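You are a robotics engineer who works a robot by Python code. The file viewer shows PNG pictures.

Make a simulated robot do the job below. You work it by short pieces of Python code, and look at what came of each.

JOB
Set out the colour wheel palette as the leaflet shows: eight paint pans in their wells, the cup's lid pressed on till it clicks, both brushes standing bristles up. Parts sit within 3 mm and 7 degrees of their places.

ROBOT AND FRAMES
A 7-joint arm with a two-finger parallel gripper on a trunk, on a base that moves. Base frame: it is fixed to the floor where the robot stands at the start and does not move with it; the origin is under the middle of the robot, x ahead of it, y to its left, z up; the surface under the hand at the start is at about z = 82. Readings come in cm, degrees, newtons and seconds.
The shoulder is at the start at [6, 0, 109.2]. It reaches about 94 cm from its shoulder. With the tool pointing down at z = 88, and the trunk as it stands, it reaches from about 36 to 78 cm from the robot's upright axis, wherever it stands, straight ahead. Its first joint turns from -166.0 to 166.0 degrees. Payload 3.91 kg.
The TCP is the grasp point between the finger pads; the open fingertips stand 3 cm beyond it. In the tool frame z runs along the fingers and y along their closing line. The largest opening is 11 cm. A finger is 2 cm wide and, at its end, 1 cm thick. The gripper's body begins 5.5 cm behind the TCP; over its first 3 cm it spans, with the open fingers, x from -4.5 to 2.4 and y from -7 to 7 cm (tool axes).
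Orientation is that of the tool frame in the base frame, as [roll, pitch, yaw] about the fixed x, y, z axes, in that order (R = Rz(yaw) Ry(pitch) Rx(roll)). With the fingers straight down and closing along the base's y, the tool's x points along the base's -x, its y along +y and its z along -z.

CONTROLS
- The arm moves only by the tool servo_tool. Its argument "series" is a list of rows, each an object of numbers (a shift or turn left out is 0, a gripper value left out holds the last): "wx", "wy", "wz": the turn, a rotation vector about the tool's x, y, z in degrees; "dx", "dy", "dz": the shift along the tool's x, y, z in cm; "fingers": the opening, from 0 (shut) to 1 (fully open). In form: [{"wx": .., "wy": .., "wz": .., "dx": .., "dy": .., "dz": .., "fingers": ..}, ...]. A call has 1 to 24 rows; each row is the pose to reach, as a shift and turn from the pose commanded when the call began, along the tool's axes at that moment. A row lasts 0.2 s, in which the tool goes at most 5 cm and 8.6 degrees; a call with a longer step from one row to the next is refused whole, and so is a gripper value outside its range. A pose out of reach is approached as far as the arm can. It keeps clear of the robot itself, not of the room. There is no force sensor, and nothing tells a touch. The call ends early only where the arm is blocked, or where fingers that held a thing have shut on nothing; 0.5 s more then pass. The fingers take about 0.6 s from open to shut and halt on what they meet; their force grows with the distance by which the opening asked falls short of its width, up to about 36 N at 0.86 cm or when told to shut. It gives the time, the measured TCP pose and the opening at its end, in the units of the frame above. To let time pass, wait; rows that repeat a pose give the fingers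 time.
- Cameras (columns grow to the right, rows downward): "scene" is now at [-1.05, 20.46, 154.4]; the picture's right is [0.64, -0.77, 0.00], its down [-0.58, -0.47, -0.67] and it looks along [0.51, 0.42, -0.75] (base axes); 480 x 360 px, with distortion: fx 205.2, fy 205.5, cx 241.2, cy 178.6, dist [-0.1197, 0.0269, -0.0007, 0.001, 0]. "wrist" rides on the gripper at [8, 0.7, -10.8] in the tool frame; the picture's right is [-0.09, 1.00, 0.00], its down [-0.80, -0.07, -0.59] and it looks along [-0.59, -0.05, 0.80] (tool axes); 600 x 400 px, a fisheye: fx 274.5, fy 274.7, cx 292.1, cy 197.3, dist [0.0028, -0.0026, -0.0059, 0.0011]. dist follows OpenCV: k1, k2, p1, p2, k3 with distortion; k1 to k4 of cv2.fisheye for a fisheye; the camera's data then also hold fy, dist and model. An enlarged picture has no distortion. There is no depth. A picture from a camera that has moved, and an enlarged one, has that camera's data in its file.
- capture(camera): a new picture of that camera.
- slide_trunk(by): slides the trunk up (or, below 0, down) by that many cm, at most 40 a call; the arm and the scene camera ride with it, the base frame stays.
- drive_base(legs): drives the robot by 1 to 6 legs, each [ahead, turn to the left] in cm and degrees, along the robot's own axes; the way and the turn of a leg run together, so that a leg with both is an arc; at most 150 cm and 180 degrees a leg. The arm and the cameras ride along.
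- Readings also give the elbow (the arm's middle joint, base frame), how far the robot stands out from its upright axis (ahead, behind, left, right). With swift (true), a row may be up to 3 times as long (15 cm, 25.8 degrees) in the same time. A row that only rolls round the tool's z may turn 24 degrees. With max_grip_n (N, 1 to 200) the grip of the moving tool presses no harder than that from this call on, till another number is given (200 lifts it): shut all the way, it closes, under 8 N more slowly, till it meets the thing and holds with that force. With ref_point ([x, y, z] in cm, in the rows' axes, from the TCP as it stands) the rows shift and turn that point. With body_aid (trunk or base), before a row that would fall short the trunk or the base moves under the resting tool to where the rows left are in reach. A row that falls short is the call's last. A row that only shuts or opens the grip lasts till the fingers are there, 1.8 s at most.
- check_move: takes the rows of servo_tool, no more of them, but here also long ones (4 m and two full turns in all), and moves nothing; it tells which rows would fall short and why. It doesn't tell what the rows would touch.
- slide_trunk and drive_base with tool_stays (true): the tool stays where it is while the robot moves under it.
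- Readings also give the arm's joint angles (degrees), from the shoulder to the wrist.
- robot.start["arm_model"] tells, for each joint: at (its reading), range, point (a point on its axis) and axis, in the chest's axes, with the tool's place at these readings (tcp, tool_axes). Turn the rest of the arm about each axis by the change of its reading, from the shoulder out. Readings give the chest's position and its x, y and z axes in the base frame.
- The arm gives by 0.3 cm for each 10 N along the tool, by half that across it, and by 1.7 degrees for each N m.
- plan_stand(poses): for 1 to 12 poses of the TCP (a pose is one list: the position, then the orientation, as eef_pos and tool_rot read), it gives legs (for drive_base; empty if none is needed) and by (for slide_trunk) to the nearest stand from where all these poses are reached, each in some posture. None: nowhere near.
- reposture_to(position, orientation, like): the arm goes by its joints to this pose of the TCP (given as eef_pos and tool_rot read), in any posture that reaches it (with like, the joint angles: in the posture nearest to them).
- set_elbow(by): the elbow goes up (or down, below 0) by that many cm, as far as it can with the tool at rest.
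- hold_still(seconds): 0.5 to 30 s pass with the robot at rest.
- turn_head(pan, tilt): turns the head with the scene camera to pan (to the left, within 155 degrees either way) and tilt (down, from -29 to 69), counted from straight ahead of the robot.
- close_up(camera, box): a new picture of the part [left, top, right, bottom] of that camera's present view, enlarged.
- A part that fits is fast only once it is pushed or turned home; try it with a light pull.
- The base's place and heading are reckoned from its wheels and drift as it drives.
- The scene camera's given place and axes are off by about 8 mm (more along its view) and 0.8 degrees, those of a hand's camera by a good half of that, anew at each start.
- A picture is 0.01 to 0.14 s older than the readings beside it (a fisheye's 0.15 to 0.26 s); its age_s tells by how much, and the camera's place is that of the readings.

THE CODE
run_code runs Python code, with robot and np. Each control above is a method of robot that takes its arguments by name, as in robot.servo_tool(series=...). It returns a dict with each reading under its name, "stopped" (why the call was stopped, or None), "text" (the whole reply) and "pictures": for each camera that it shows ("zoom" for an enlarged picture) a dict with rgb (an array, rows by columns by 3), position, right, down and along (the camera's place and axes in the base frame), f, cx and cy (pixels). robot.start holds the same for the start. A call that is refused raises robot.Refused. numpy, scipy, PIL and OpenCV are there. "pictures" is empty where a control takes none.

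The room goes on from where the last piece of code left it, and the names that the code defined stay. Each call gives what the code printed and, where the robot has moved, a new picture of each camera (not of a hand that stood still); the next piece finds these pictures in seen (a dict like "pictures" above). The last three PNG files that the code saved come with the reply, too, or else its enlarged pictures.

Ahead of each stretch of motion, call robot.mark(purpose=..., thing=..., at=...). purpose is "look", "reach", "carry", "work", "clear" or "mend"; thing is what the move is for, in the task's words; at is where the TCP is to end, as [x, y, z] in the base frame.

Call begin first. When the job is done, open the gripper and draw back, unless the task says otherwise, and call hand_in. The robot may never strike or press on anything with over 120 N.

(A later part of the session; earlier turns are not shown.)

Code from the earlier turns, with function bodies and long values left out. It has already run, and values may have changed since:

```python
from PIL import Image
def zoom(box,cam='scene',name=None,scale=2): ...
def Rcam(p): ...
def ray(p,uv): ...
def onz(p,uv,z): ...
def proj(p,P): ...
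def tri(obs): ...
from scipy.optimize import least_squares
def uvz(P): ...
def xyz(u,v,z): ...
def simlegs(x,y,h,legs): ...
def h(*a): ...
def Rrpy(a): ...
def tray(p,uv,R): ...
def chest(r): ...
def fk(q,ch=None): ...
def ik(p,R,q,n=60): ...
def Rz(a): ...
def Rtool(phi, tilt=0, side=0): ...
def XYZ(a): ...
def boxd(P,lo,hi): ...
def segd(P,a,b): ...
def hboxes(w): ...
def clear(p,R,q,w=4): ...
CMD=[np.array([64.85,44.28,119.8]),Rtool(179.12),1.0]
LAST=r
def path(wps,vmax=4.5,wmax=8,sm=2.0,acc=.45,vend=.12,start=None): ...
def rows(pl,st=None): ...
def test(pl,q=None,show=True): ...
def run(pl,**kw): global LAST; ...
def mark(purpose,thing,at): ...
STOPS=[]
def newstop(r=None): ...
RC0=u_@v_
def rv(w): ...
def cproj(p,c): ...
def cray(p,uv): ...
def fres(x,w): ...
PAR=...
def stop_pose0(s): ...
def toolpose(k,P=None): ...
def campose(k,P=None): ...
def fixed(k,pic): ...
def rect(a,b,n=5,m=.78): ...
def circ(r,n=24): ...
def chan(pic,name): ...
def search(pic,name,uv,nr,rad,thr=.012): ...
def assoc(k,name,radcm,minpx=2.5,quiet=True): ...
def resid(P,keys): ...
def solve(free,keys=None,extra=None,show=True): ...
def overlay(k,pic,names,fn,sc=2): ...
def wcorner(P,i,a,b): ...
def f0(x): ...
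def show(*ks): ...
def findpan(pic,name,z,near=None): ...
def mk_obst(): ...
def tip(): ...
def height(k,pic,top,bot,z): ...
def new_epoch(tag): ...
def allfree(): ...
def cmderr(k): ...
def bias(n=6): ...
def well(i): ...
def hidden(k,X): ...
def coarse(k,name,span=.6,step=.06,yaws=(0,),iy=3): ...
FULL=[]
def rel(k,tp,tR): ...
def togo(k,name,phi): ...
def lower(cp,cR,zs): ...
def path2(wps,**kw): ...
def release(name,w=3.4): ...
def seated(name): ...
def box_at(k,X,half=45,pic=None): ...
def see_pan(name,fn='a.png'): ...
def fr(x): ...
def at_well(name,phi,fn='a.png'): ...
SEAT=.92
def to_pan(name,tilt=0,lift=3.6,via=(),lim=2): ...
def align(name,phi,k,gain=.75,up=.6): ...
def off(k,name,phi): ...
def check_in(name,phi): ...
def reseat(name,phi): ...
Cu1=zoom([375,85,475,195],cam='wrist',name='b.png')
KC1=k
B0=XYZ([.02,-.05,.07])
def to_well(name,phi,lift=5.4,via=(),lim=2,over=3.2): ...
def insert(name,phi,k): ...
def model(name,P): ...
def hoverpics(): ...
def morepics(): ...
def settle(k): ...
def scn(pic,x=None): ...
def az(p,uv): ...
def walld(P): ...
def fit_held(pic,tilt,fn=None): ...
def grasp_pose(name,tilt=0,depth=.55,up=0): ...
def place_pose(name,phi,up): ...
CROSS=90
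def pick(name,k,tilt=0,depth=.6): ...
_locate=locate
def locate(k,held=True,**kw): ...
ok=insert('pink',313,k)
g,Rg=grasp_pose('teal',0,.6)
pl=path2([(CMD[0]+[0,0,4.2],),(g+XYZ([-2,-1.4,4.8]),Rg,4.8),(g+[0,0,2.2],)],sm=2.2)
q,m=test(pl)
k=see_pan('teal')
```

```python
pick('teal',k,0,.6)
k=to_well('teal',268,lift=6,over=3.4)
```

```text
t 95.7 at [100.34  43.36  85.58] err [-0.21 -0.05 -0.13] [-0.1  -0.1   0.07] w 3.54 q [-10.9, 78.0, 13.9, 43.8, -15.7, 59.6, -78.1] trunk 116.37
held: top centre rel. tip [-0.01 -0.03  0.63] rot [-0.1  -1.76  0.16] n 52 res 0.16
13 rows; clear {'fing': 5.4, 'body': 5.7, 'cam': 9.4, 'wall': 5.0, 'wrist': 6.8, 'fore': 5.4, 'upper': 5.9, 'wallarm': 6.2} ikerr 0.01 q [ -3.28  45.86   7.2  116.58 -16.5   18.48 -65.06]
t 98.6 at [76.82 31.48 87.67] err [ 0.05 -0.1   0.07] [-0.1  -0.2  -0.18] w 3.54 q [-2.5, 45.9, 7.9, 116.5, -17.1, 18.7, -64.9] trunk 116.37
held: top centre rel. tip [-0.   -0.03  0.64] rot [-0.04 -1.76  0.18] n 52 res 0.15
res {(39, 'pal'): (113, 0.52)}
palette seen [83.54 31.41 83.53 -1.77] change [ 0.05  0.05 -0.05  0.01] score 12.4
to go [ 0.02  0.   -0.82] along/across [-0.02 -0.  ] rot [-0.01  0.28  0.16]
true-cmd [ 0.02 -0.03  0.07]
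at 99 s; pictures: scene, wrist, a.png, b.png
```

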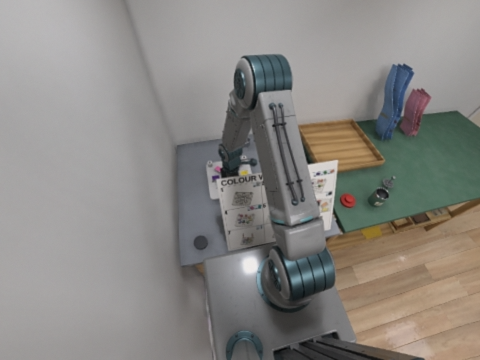

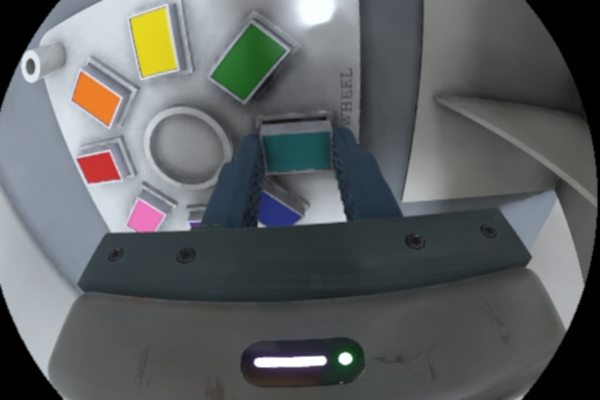

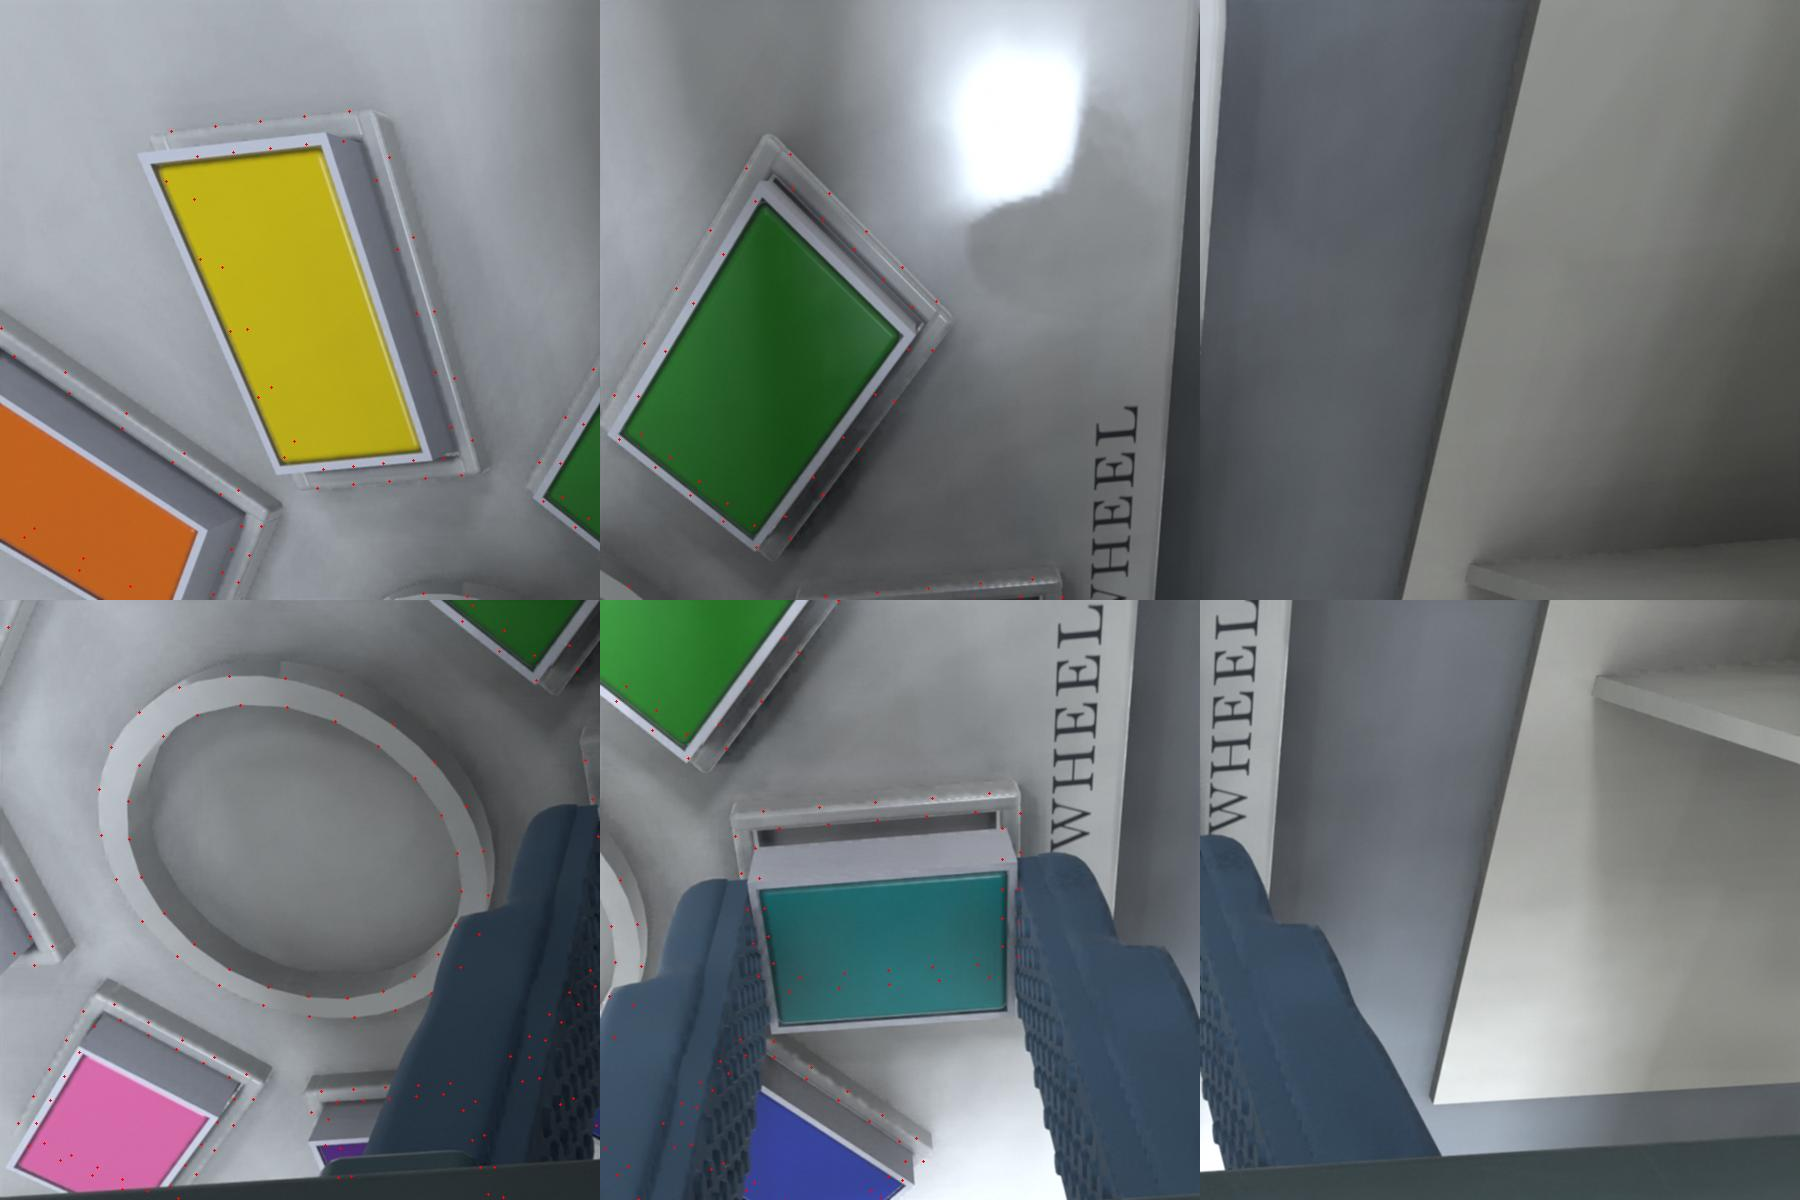

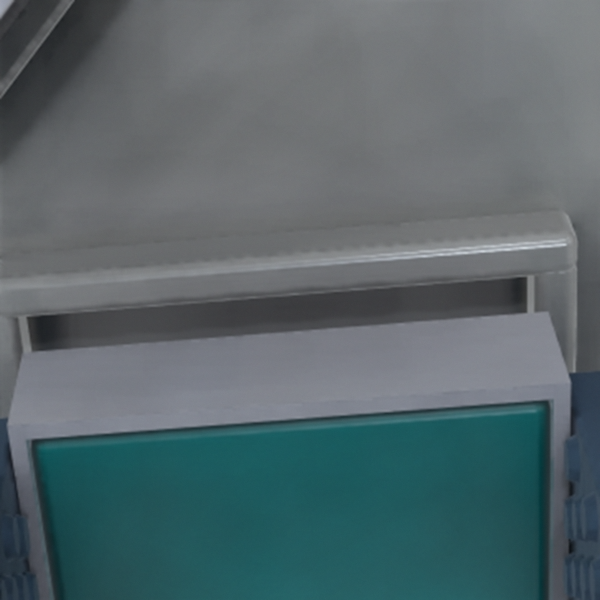

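```python
ok=insert('teal',268,k);print(ok)
def cfit(P):
    A=np.c_[2*P[:,:2],np.ones(len(P))];x=np.linalg.lstsq(A,(P[:,:2]**2).sum(1),rcond=None)[0];r=np.sqrt(x[2]+x[0]**2+x[1]**2)
    return np.r_[x[:2],r,np.abs(np.linalg.norm(P[:,:2]-x[:2],axis=1)-r).mean()]
f=fixed(KC1,Cu1)
top=np.array([(223,800),(262,655),(318,560),(428,450),(560,372),(750,321),(900,342),(1010,440),(1050,570),(1020,700),(930,845),(790,962),(650,1025),(500,1052),(350,1022),(255,930)])/2-.25
bot=np.array([(72,590),(95,470),(170,345),(300,235),(420,187),(520,177),(590,188),(88,680)])/2-.25
for z in (81.93,82.13): print('bot',z,cfit(uvz(onz(f,bot,z))))
for z in (85.3,85.5,85.7,85.9): print('top',z,cfit(uvz(onz(f,top,z))))
Sl=zoom([170,215,230,265],name='a.png');Sk=zoom([215,118,275,163],name='c.png')
```

```text
t 99.9 at [76.81 31.36 86.81] err [ 0.03 -0.22  0.  ] [-0.   -0.2  -0.18] w 3.54 q [-2.9, 47.1, 7.4, 116.3, -17.4, 17.7, -64.6] trunk 116.37
held: top centre rel. tip [-0.   -0.03  0.64] rot [-0.03 -1.74  0.19] n 52 res 0.19
res {(40, 'pal'): (103, 0.55)}
palette seen [83.46 31.3  83.69 -1.77] change [-0.03 -0.07  0.13  0.01] score 9.4
to go [ 0.03 -0.03  0.14] along/across [-0.03  0.03] rot [-0.04  0.26  0.18]
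true-cmd [-0.01 -0.01 -0.08]
True
bot 81.93 [103.59  18.84   2.42   0.  ]
bot 82.13 [103.49  18.76   2.39   0.  ]
top 85.3 [103.65  18.86   2.44   0.01]
top 85.5 [103.53  18.77   2.4    0.01]
top 85.7 [103.4   18.68   2.36   0.01]
top 85.9 [103.27  18.59   2.32   0.01]
at 100 s; pictures: scene, wrist, b.png, a.png, c.png
```

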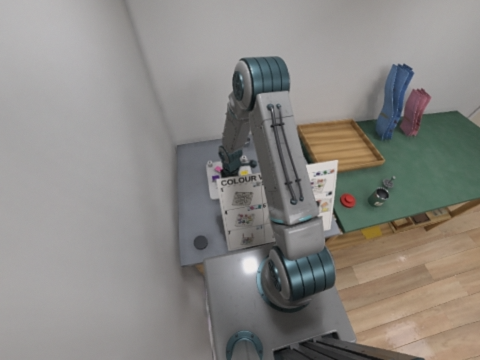

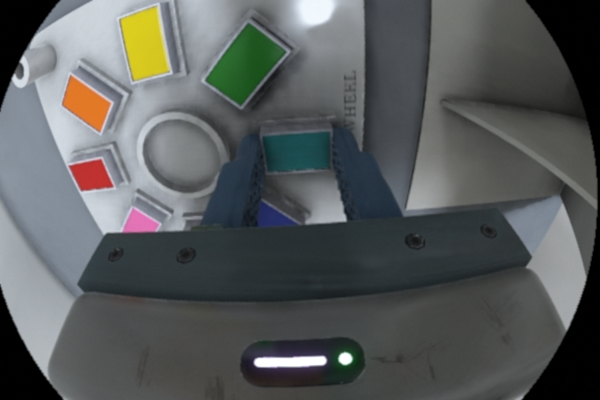

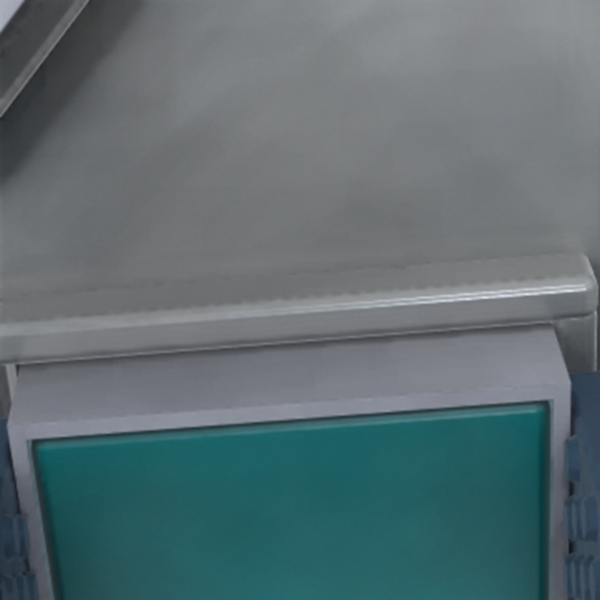

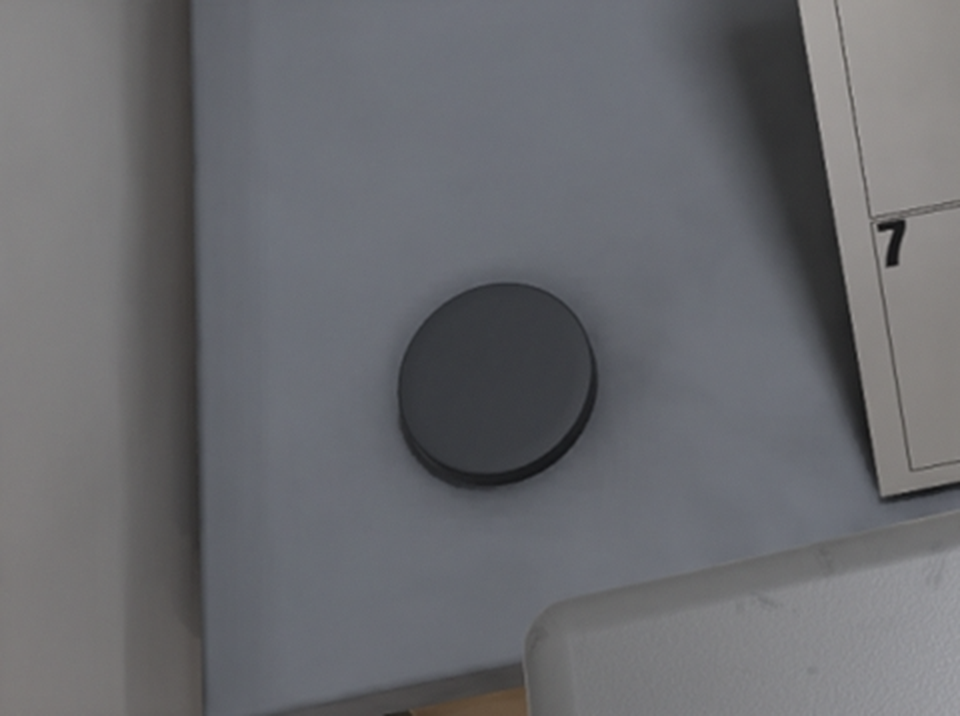

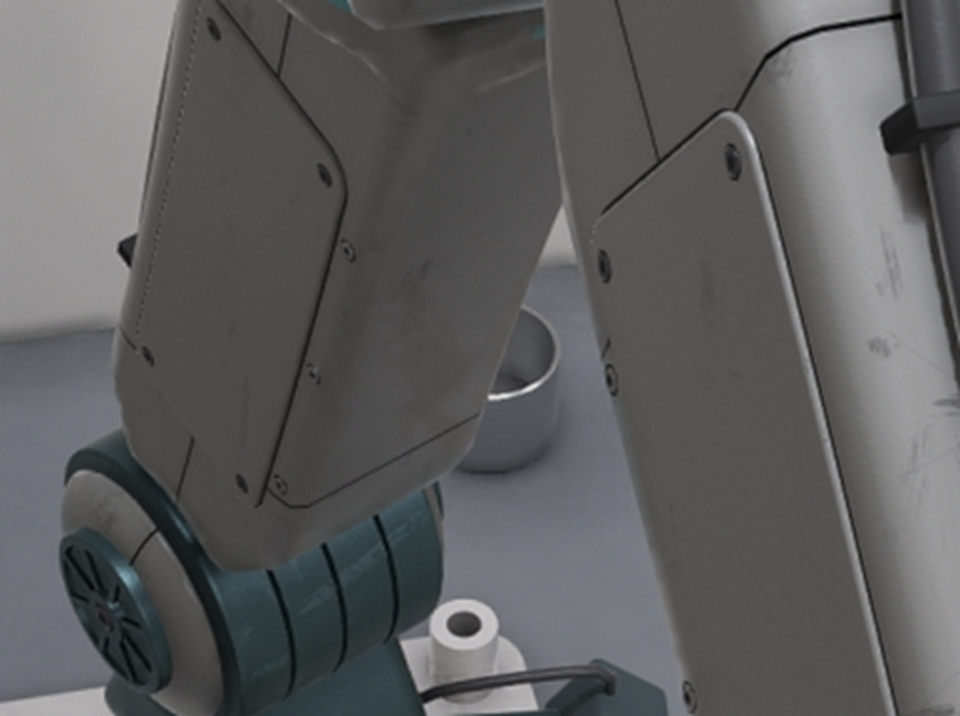

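```python
release('teal paint pan',4.4);seated('teal');FULL.append(4);CROSS=0
PAR['cup']=np.array([103.53,18.78,85.5])
Rg=Rtool(190,5);g=xyz(103.53,18.78,85.5-1.7)-Rg@tip()
pl=path2([(CMD[0]+[0,0,4.2],),(g+XYZ([-2.3,1.1,5]),Rg,6.2),(g+[0,0,3],)],sm=2.2)
for i in range(2): pl[i][2]=CMD[2]
q,m=test(pl);test([[g,Rg,6.2/11]],q);print(robot.check_move(series=rows(pl+[[g,Rg,.4]]))['text'])
assert min(m.values())>2
mark('reach','cup',g);run(pl);s=newstop();k=len(STOPS)-1;s['pics']=[zoom([230,75,365,210],cam='wrist',name='a.png')]
```

```text
t 100.5 at [76.82 31.37 86.8 ] err [ 0.05 -0.21 -0.01] [-0.1  -0.2  -0.18] w 4.44 q [-2.9, 47.1, 7.4, 116.3, -17.4, 17.7, -64.6] trunk 116.37
held: top centre rel. tip [-0.    0.02  0.74] rot [-0.16 -0.75  0.07] n 52 res 0.24
res {(41, 'pal'): (109, 0.64)}
palette seen [83.47 31.31 83.67 -1.77] change [-0.02 -0.06  0.09 -0.  ] score 9.2
to go [0.03 0.02 0.03] along/across [-0.03 -0.02] rot [-0.01  0.23  0.18]
15 rows; clear {'fing': 4.8, 'body': 5.9, 'cam': 8.9, 'wall': 2.9, 'wrist': 6.8, 'fore': 5.6, 'upper': 8.8, 'wallarm': 4.3} ikerr 0.01 q [  2.29  70.38  -5.8   51.9    8.43  53.24 -19.65]
1 rows; clear {'fing': 33.0, 'body': 31.8, 'cam': 25.4, 'wall': 2.9, 'wrist': 32.0, 'fore': 10.5, 'upper': 7.1, 'wallarm': 4.3} ikerr 0.00 q [  2.41  73.59  -5.66  50.34   8.55  51.58 -19.69]
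every row is in reach
t 104.0 at [103.13  18.71  89.9 ] err [-0.13 -0.02  0.11] [ 0.18 -0.   -0.2 ] w 6.24 q [2.1, 70.2, -6.4, 52.4, 8.9, 53.0, -20.1] trunk 116.34
at 104 s; pictures: scene, wrist, c.png, a.png
```

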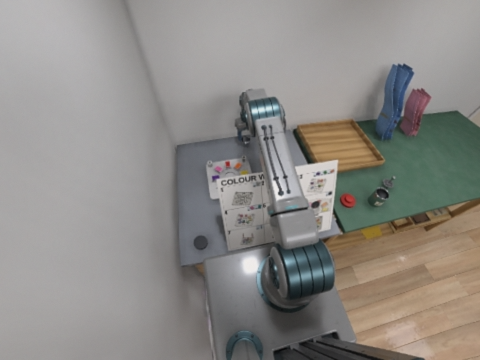

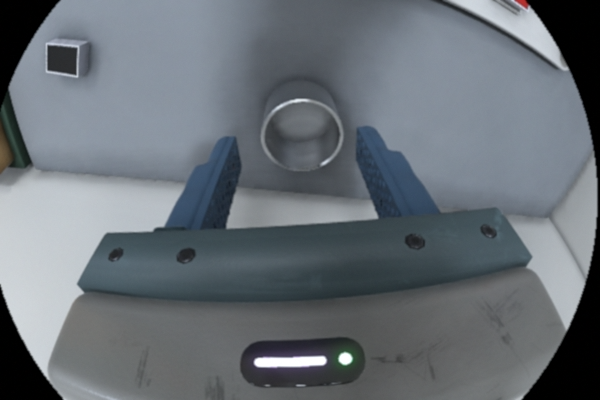

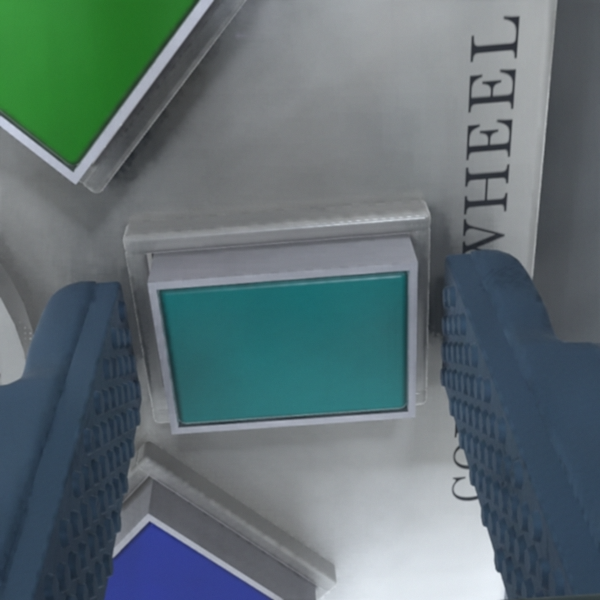

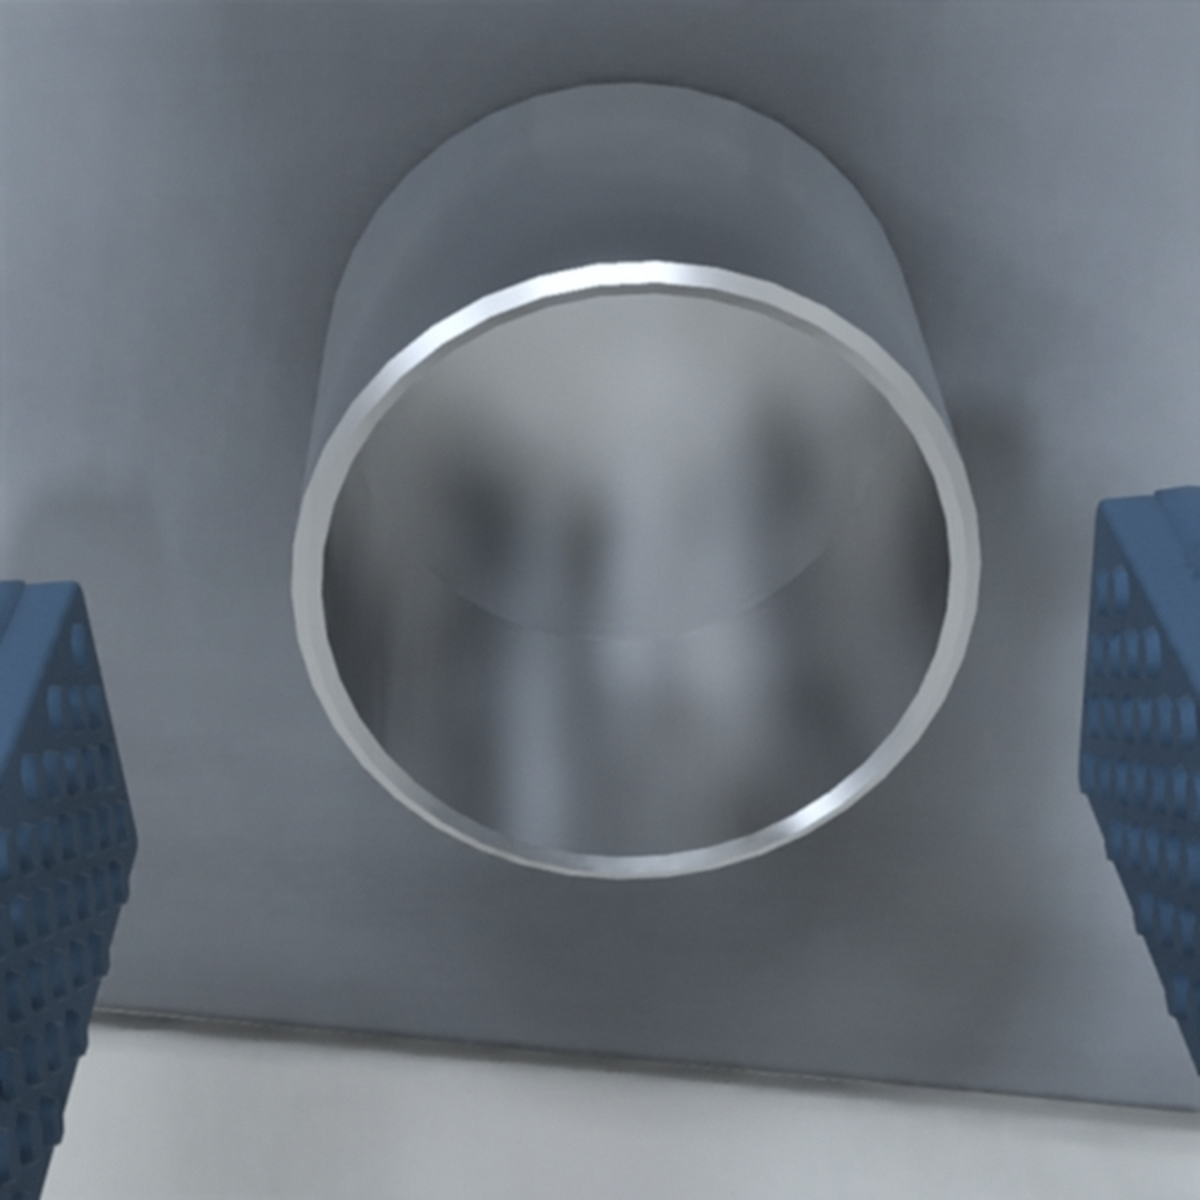

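```python
f=fixed(k,s['pics'][0])
top2=np.array([(640,260),(500,289),(380,370),(305,495),(292,585),(320,705),(420,818),(620,880),(800,838),(920,742),(981,565),(945,425),(830,312)])/2-.25
bot2=np.array([(630,82),(500,108),(400,180),(345,275),(750,108),(850,185),(900,265)])/2-.25
for z in (81.93,82.13): print('bot',z,cfit(uvz(onz(f,bot2,z))))
for z in (85.3,85.5,85.7): print('top',z,cfit(uvz(onz(f,top2,z))))
c=cfit(uvz(onz(f,top2,85.5)))
g=xyz(c[0],c[1],85.5-1.7)-Rg@tip()-.5*cmderr(k)[0]
mark('reach','cup',g);run(path([(g,Rg)],vmax=2.4)+[[g,Rg,0.]],max_grip_n=15)
s=newstop();k=len(STOPS)-1;s['pics']=[zoom([230,90,365,225],cam='wrist',name='a.png')]
zoom([195,148,255,208],name='b.png');
```

```text
bot 81.93 [103.6   19.08   2.42   0.01]
bot 82.13 [103.52  19.06   2.39   0.01]
top 85.3 [103.68  19.09   2.46   0.01]
top 85.5 [103.57  19.07   2.42   0.01]
top 85.7 [103.46  19.05   2.39   0.01]
t 106.2 at [103.41  18.98  86.89] err [ 0.03 -0.06  0.15] [ 0.18  0.1  -0.2 ] w 4.73 q [2.0, 73.8, -6.2, 49.9, 8.9, 51.8, -19.7] trunk 116.34
at 106 s; pictures: scene, wrist, a.png, b.png
```

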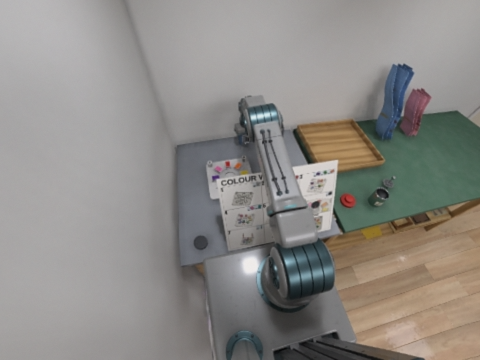

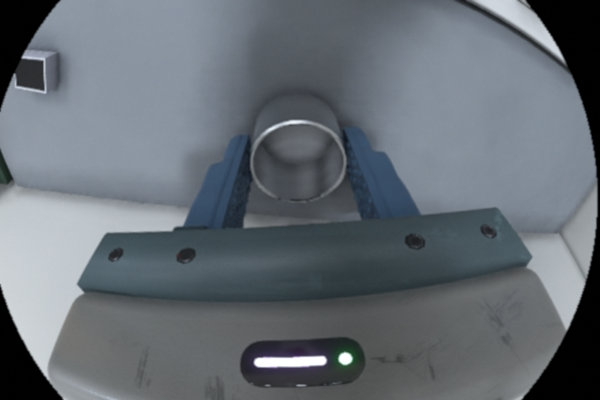

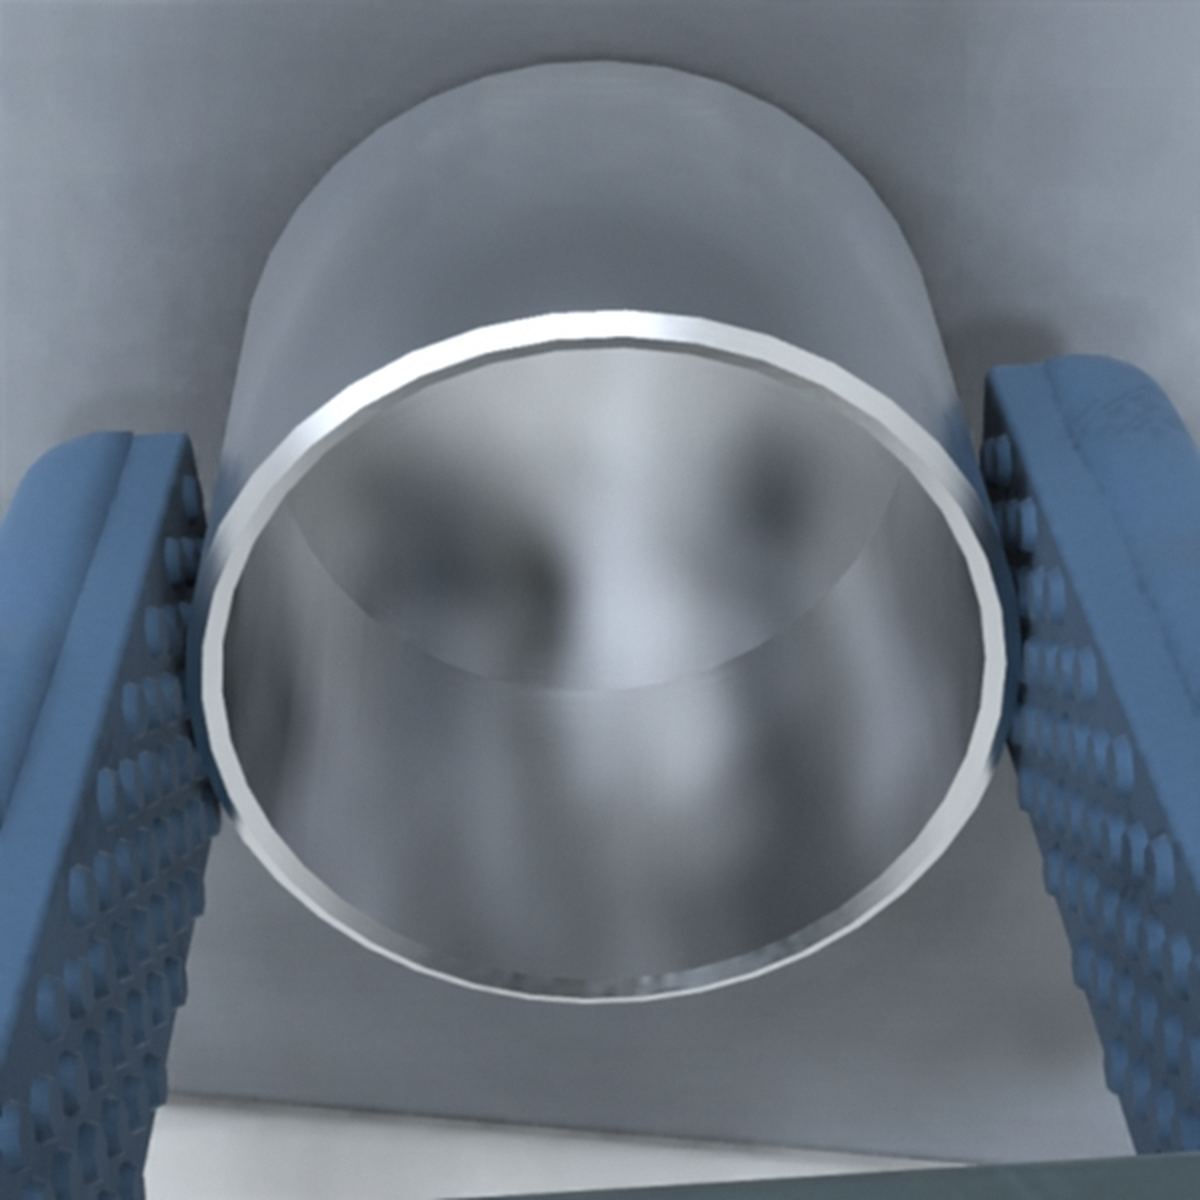

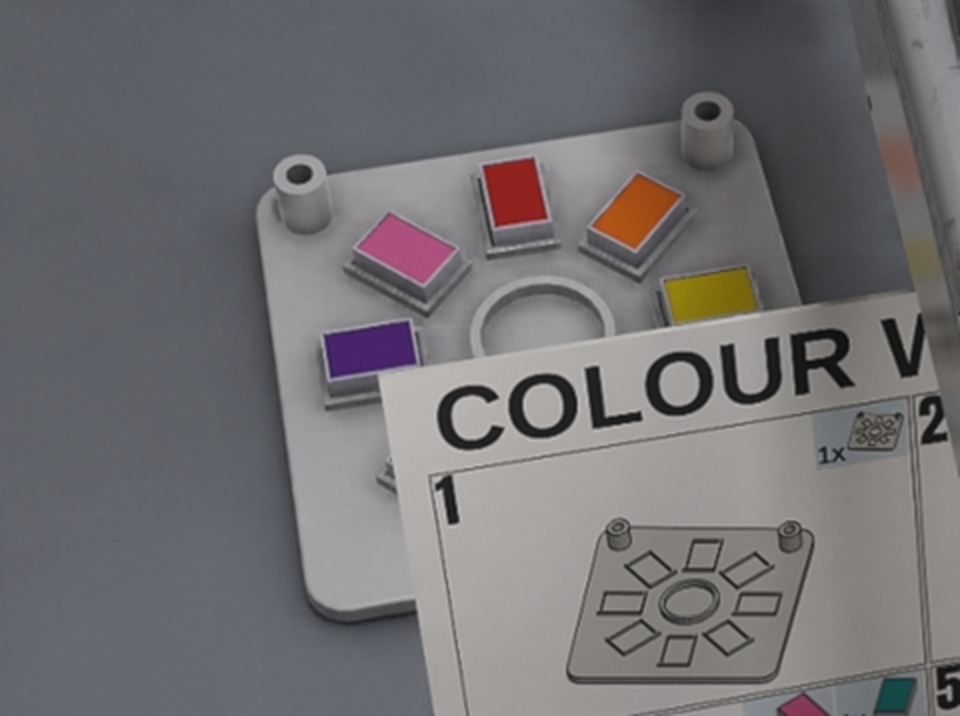

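```python
def hcam(pic):
    q=dict(pic);Rc=RC0@rv(PAR['he'][3:]);q.update(position=PAR['he'][:3],right=Rc[:,0],down=Rc[:,1],along=Rc[:,2]);return q
def circres(f,uv,c,n,r):
    d=ray(f,uv);o=f['position'];P=o+d*(((c-o)@n)/(d@n))[:,None];return np.linalg.norm(P-c,axis=1)-r
def fit_cyl(pic,top,bot,r,R0,h0):
    f=hcam(pic)
    def fun(x): n=rv([x[3],x[4],0])@R0[:,2];return np.r_[circres(f,bot,x[:3],n,r),circres(f,top,x[:3]+x[5]*n,n,r),x[3:5]*.002]
    s=least_squares(fun,[0,0,4,0,0,h0]);print('bottom centre',s.x[:3],'rot',s.x[3:5],'h',s.x[5],'res',np.abs(s.fun).max());return s.x
CupP=s['pics'][0]
top3=np.array([(600,309),(450,332),(300,422),(208,555),(187,670),(238,835),(380,955),(595,1004),(800,962),(950,845),(1019,650),(975,492),(860,376),(730,322)])/2-.25
bot3=np.array([(600,60),(470,80),(340,160),(260,275),(720,82),(850,165),(915,260)])/2-.25
R0=Rtool(0,5).T@Rz(17.7);xc=fit_cyl(CupP,top3,bot3,2.4,R0,3.4)
p,R=toolpose(k);zb=(p+R@xc[:3])[2];print('bottom outline on table at',uvz(p+R@xc[:3]))
def cup_pose(up,phi=250):
    u,v,z,yaw=PAR['pal'];R=Rtool(phi,5);return xyz(u,v,zb+(z+SEAT-PAR['pan'][0])+up)-R@xc[:3],R
hp,hR=cup_pose(1.1);hp=hp-B0
pl=path([(CMD[0]+[0,0,6],),(hp+XYZ([2,-1.3,3.0]),hR),(hp+[0,0,1.9],),(hp+[0,0,1.1],)],sm=1.8,vend=.22)+lower(hp,hR,(.5,.15,0));q,m=test(pl)
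assert min(m.values())>2
mark('carry','cup',cup_pose(0)[0]);run(pl)
def at_ring(fn='a.png'):
    s,k=hoverpics();s['occ']=[([-2.6,-2.45,1.1],[2.1,2.45,4.9])]
    locate(k,held=False,fn=fn);settle(k);d=cup_pose(0)[0]-toolpose(k)[0];print('to go',uvz(d),'true-cmd',uvz(cmderr(k)[0]))
    s['cp']=zoom([230,90,365,225],cam='wrist');s['rp']=zoom([230,55,365,190],cam='wrist',name='b.png')
    Image.fromarray(np.hstack([CupP['rgb'][:,:300],s['cp']['rgb'][:,300:]])).save('c.png');return k,d
k,d=at_ring()
```

```text
bottom centre [0.18 0.01 4.64] rot [-0.16 -0.68] h 3.4883224321950976 res 0.015261668625489833
bottom outline on table at [103.57  19.06  82.22]
15 rows; clear {'fing': 12.1, 'body': 11.8, 'cam': 12.0, 'wall': 2.8, 'wrist': 12.9, 'fore': 10.8, 'upper': 7.8, 'wallarm': 4.2} ikerr 0.01 q [  0.85  48.27   8.77 105.39  -4.73  24.69 -61.69]
t 109.6 at [83.5  31.19 89.08] err [ 0.1  -0.    0.01] [ 0.   0.3 -0. ] w 4.72 q [0.6, 48.2, 8.5, 105.3, -4.7, 24.8, -61.7] trunk 116.33
res {(44, 'pal'): (97, 0.4)}
palette seen [83.42 31.38 83.59 -1.91] change [-0.07  0.02 -0.   -0.13] score 10.1
to go [-0.02 -0.05 -1.04] true-cmd [0.03 0.   0.01]
at 110 s; pictures: scene, wrist, a.png, b.png, c.png
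```

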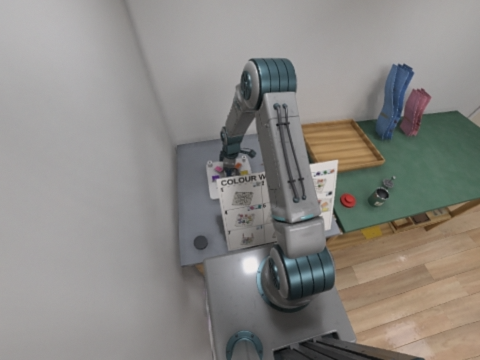

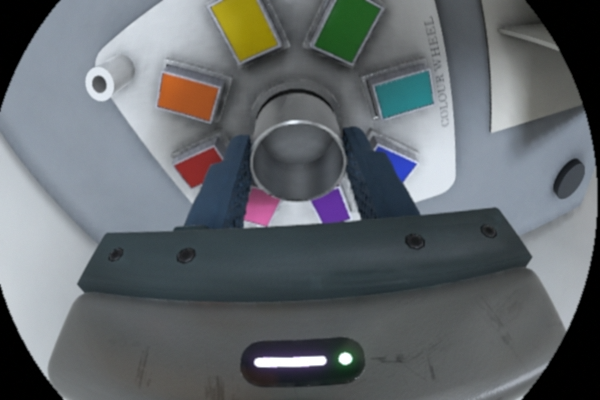

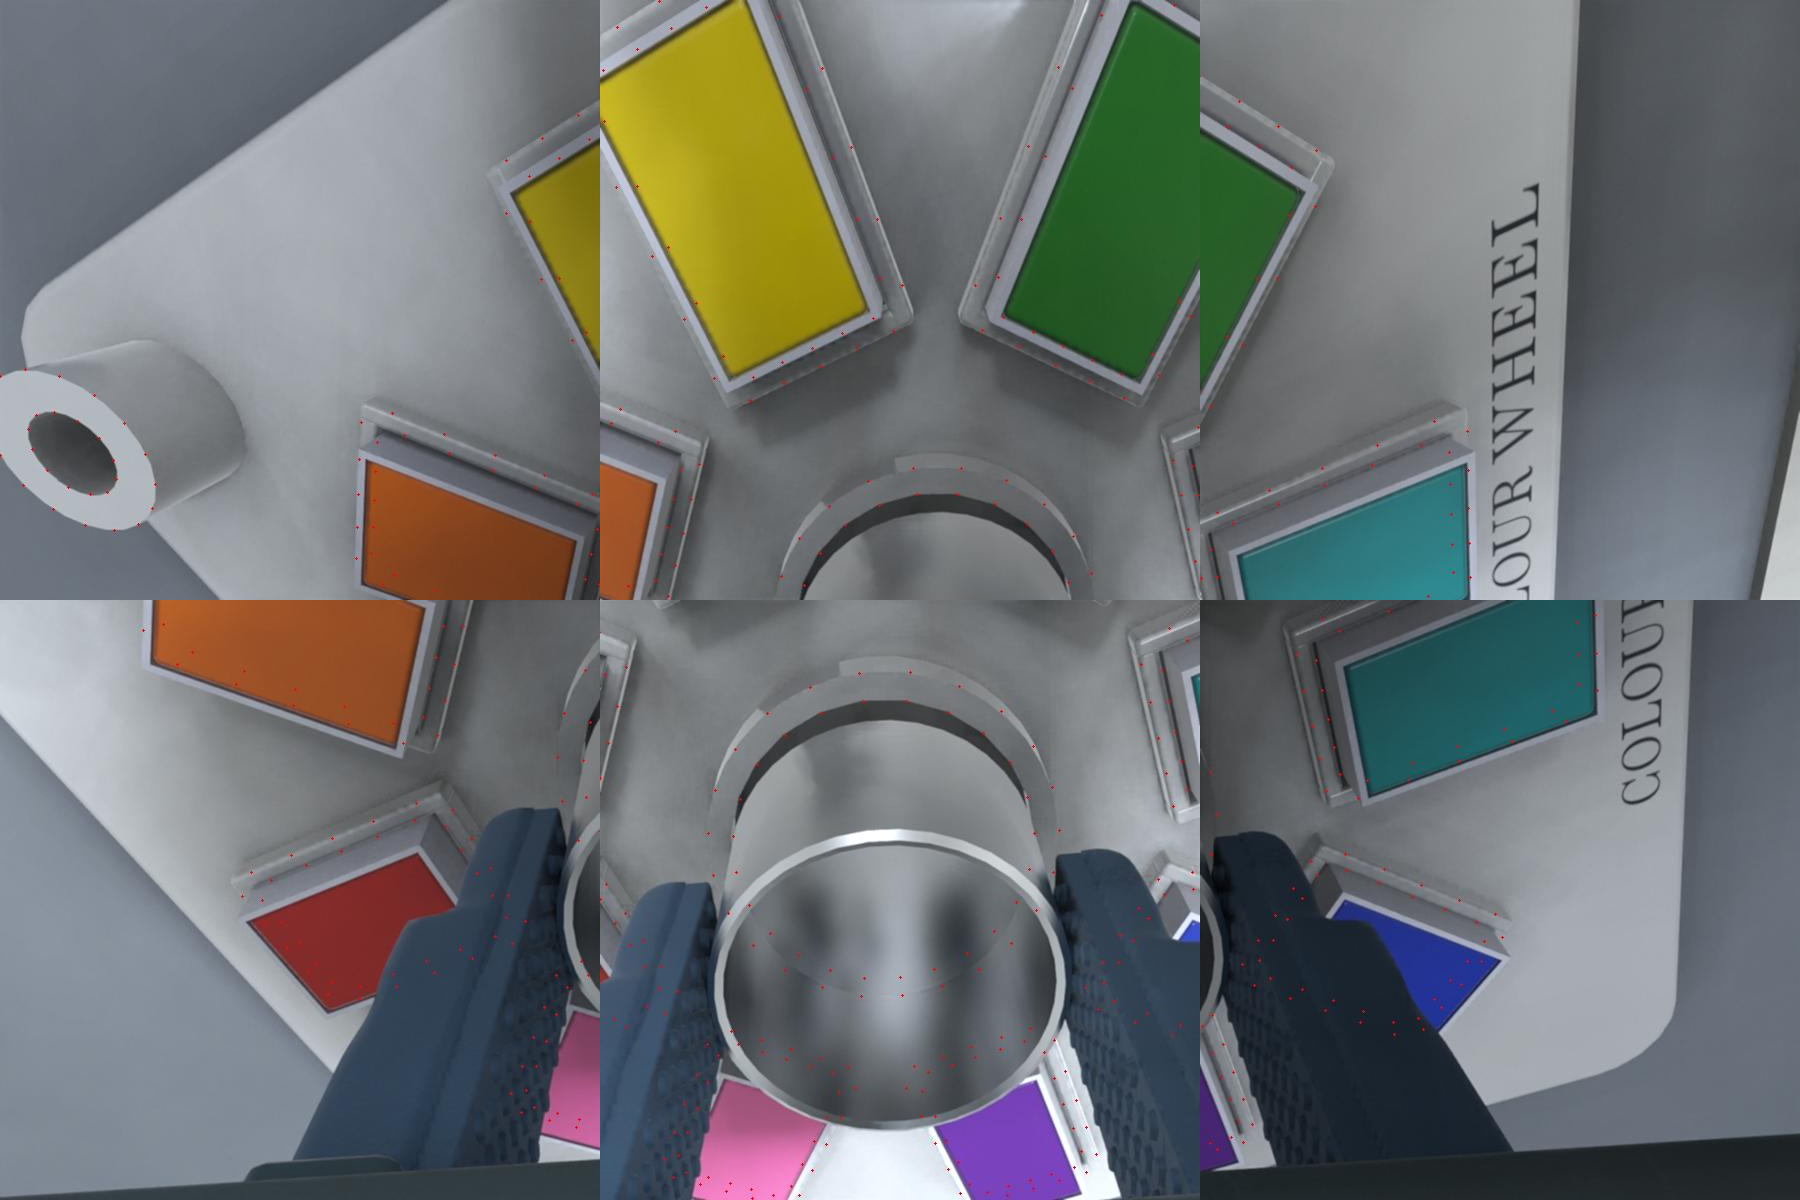

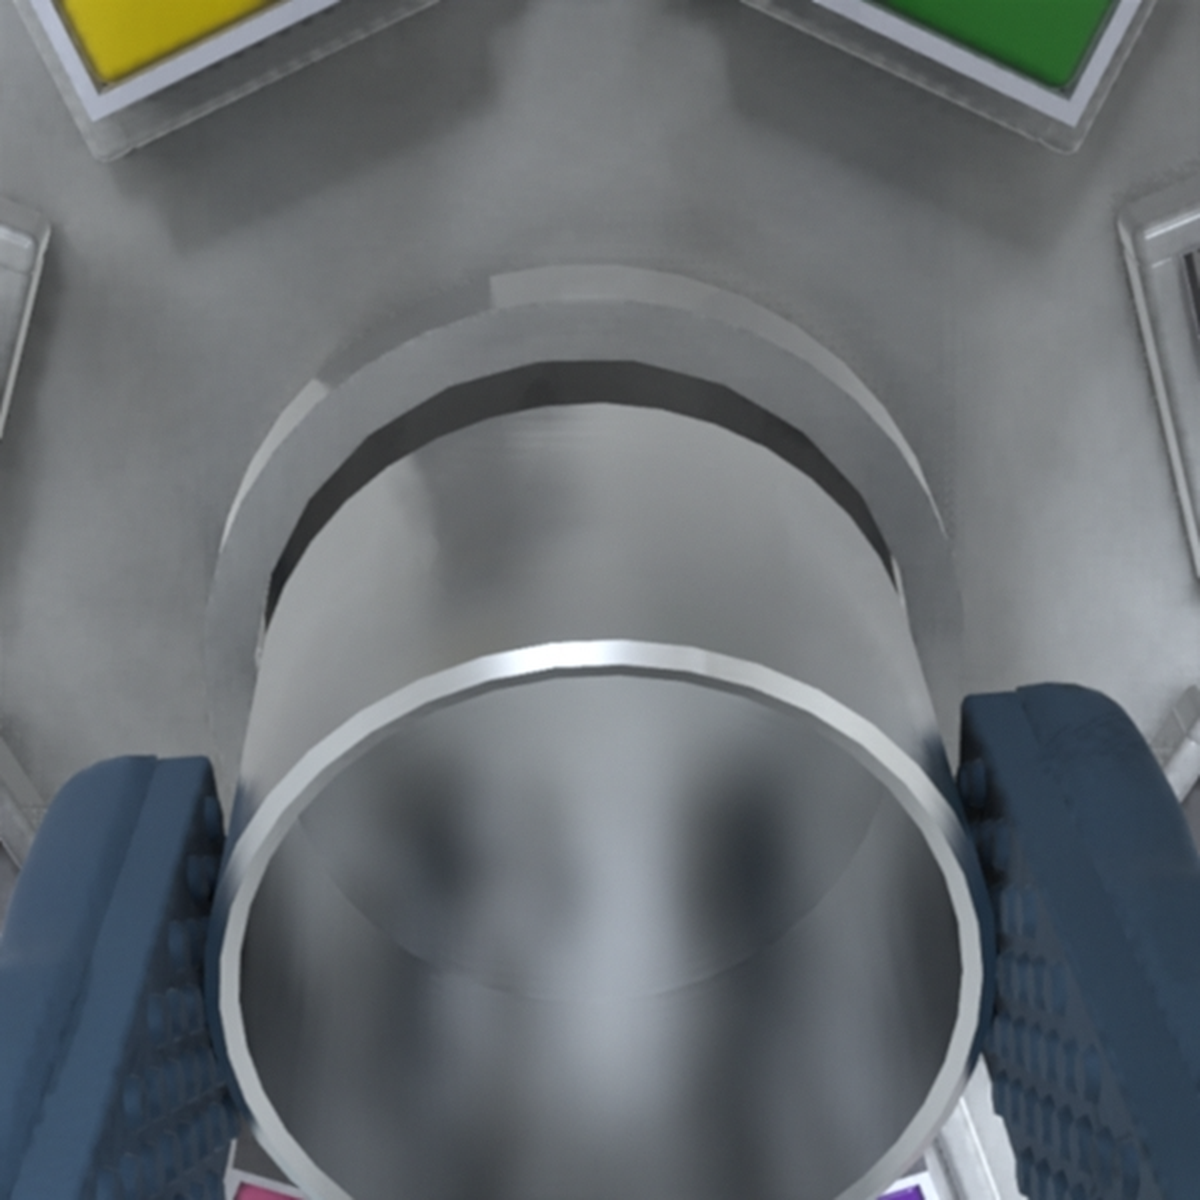

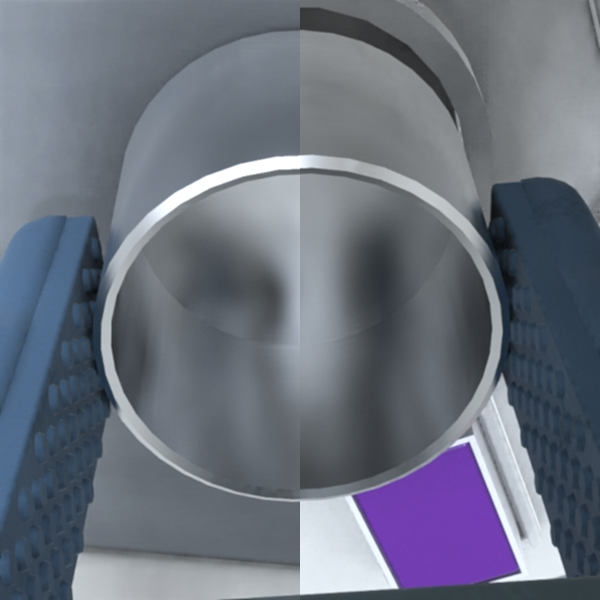

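```python
KL1=k;Ld1=zoom([548,152,590,205],cam='wrist');print(Ld1['f'])
tp,tR=cup_pose(0);cp=CMD[0]+.6*d;cp[2]=tp[2]-.1
run(lower(cp,tR,(.8,.58,.38,.18,.04,0)));k,d=at_ring(None)
Image.fromarray(Ld1['rgb']).save('a.png')
```

```text
961.2
t 111.1 at [83.3  31.13 87.91] err [-0.09 -0.03 -0.03] [ 0.29  0.1  -0.1 ] w 4.72 q [0.6, 49.6, 8.4, 105.3, -4.9, 23.3, -61.7] trunk 116.33
res {(45, 'pal'): (81, 0.5)}
palette seen [83.42 31.37 83.59 -1.79] change [-0.06  0.01  0.   -0.01] score 7.7
to go [ 0.03 -0.01  0.07] true-cmd [-0.02 -0.    0.03]
at 111 s; pictures: scene, wrist, b.png, c.png, a.png
```

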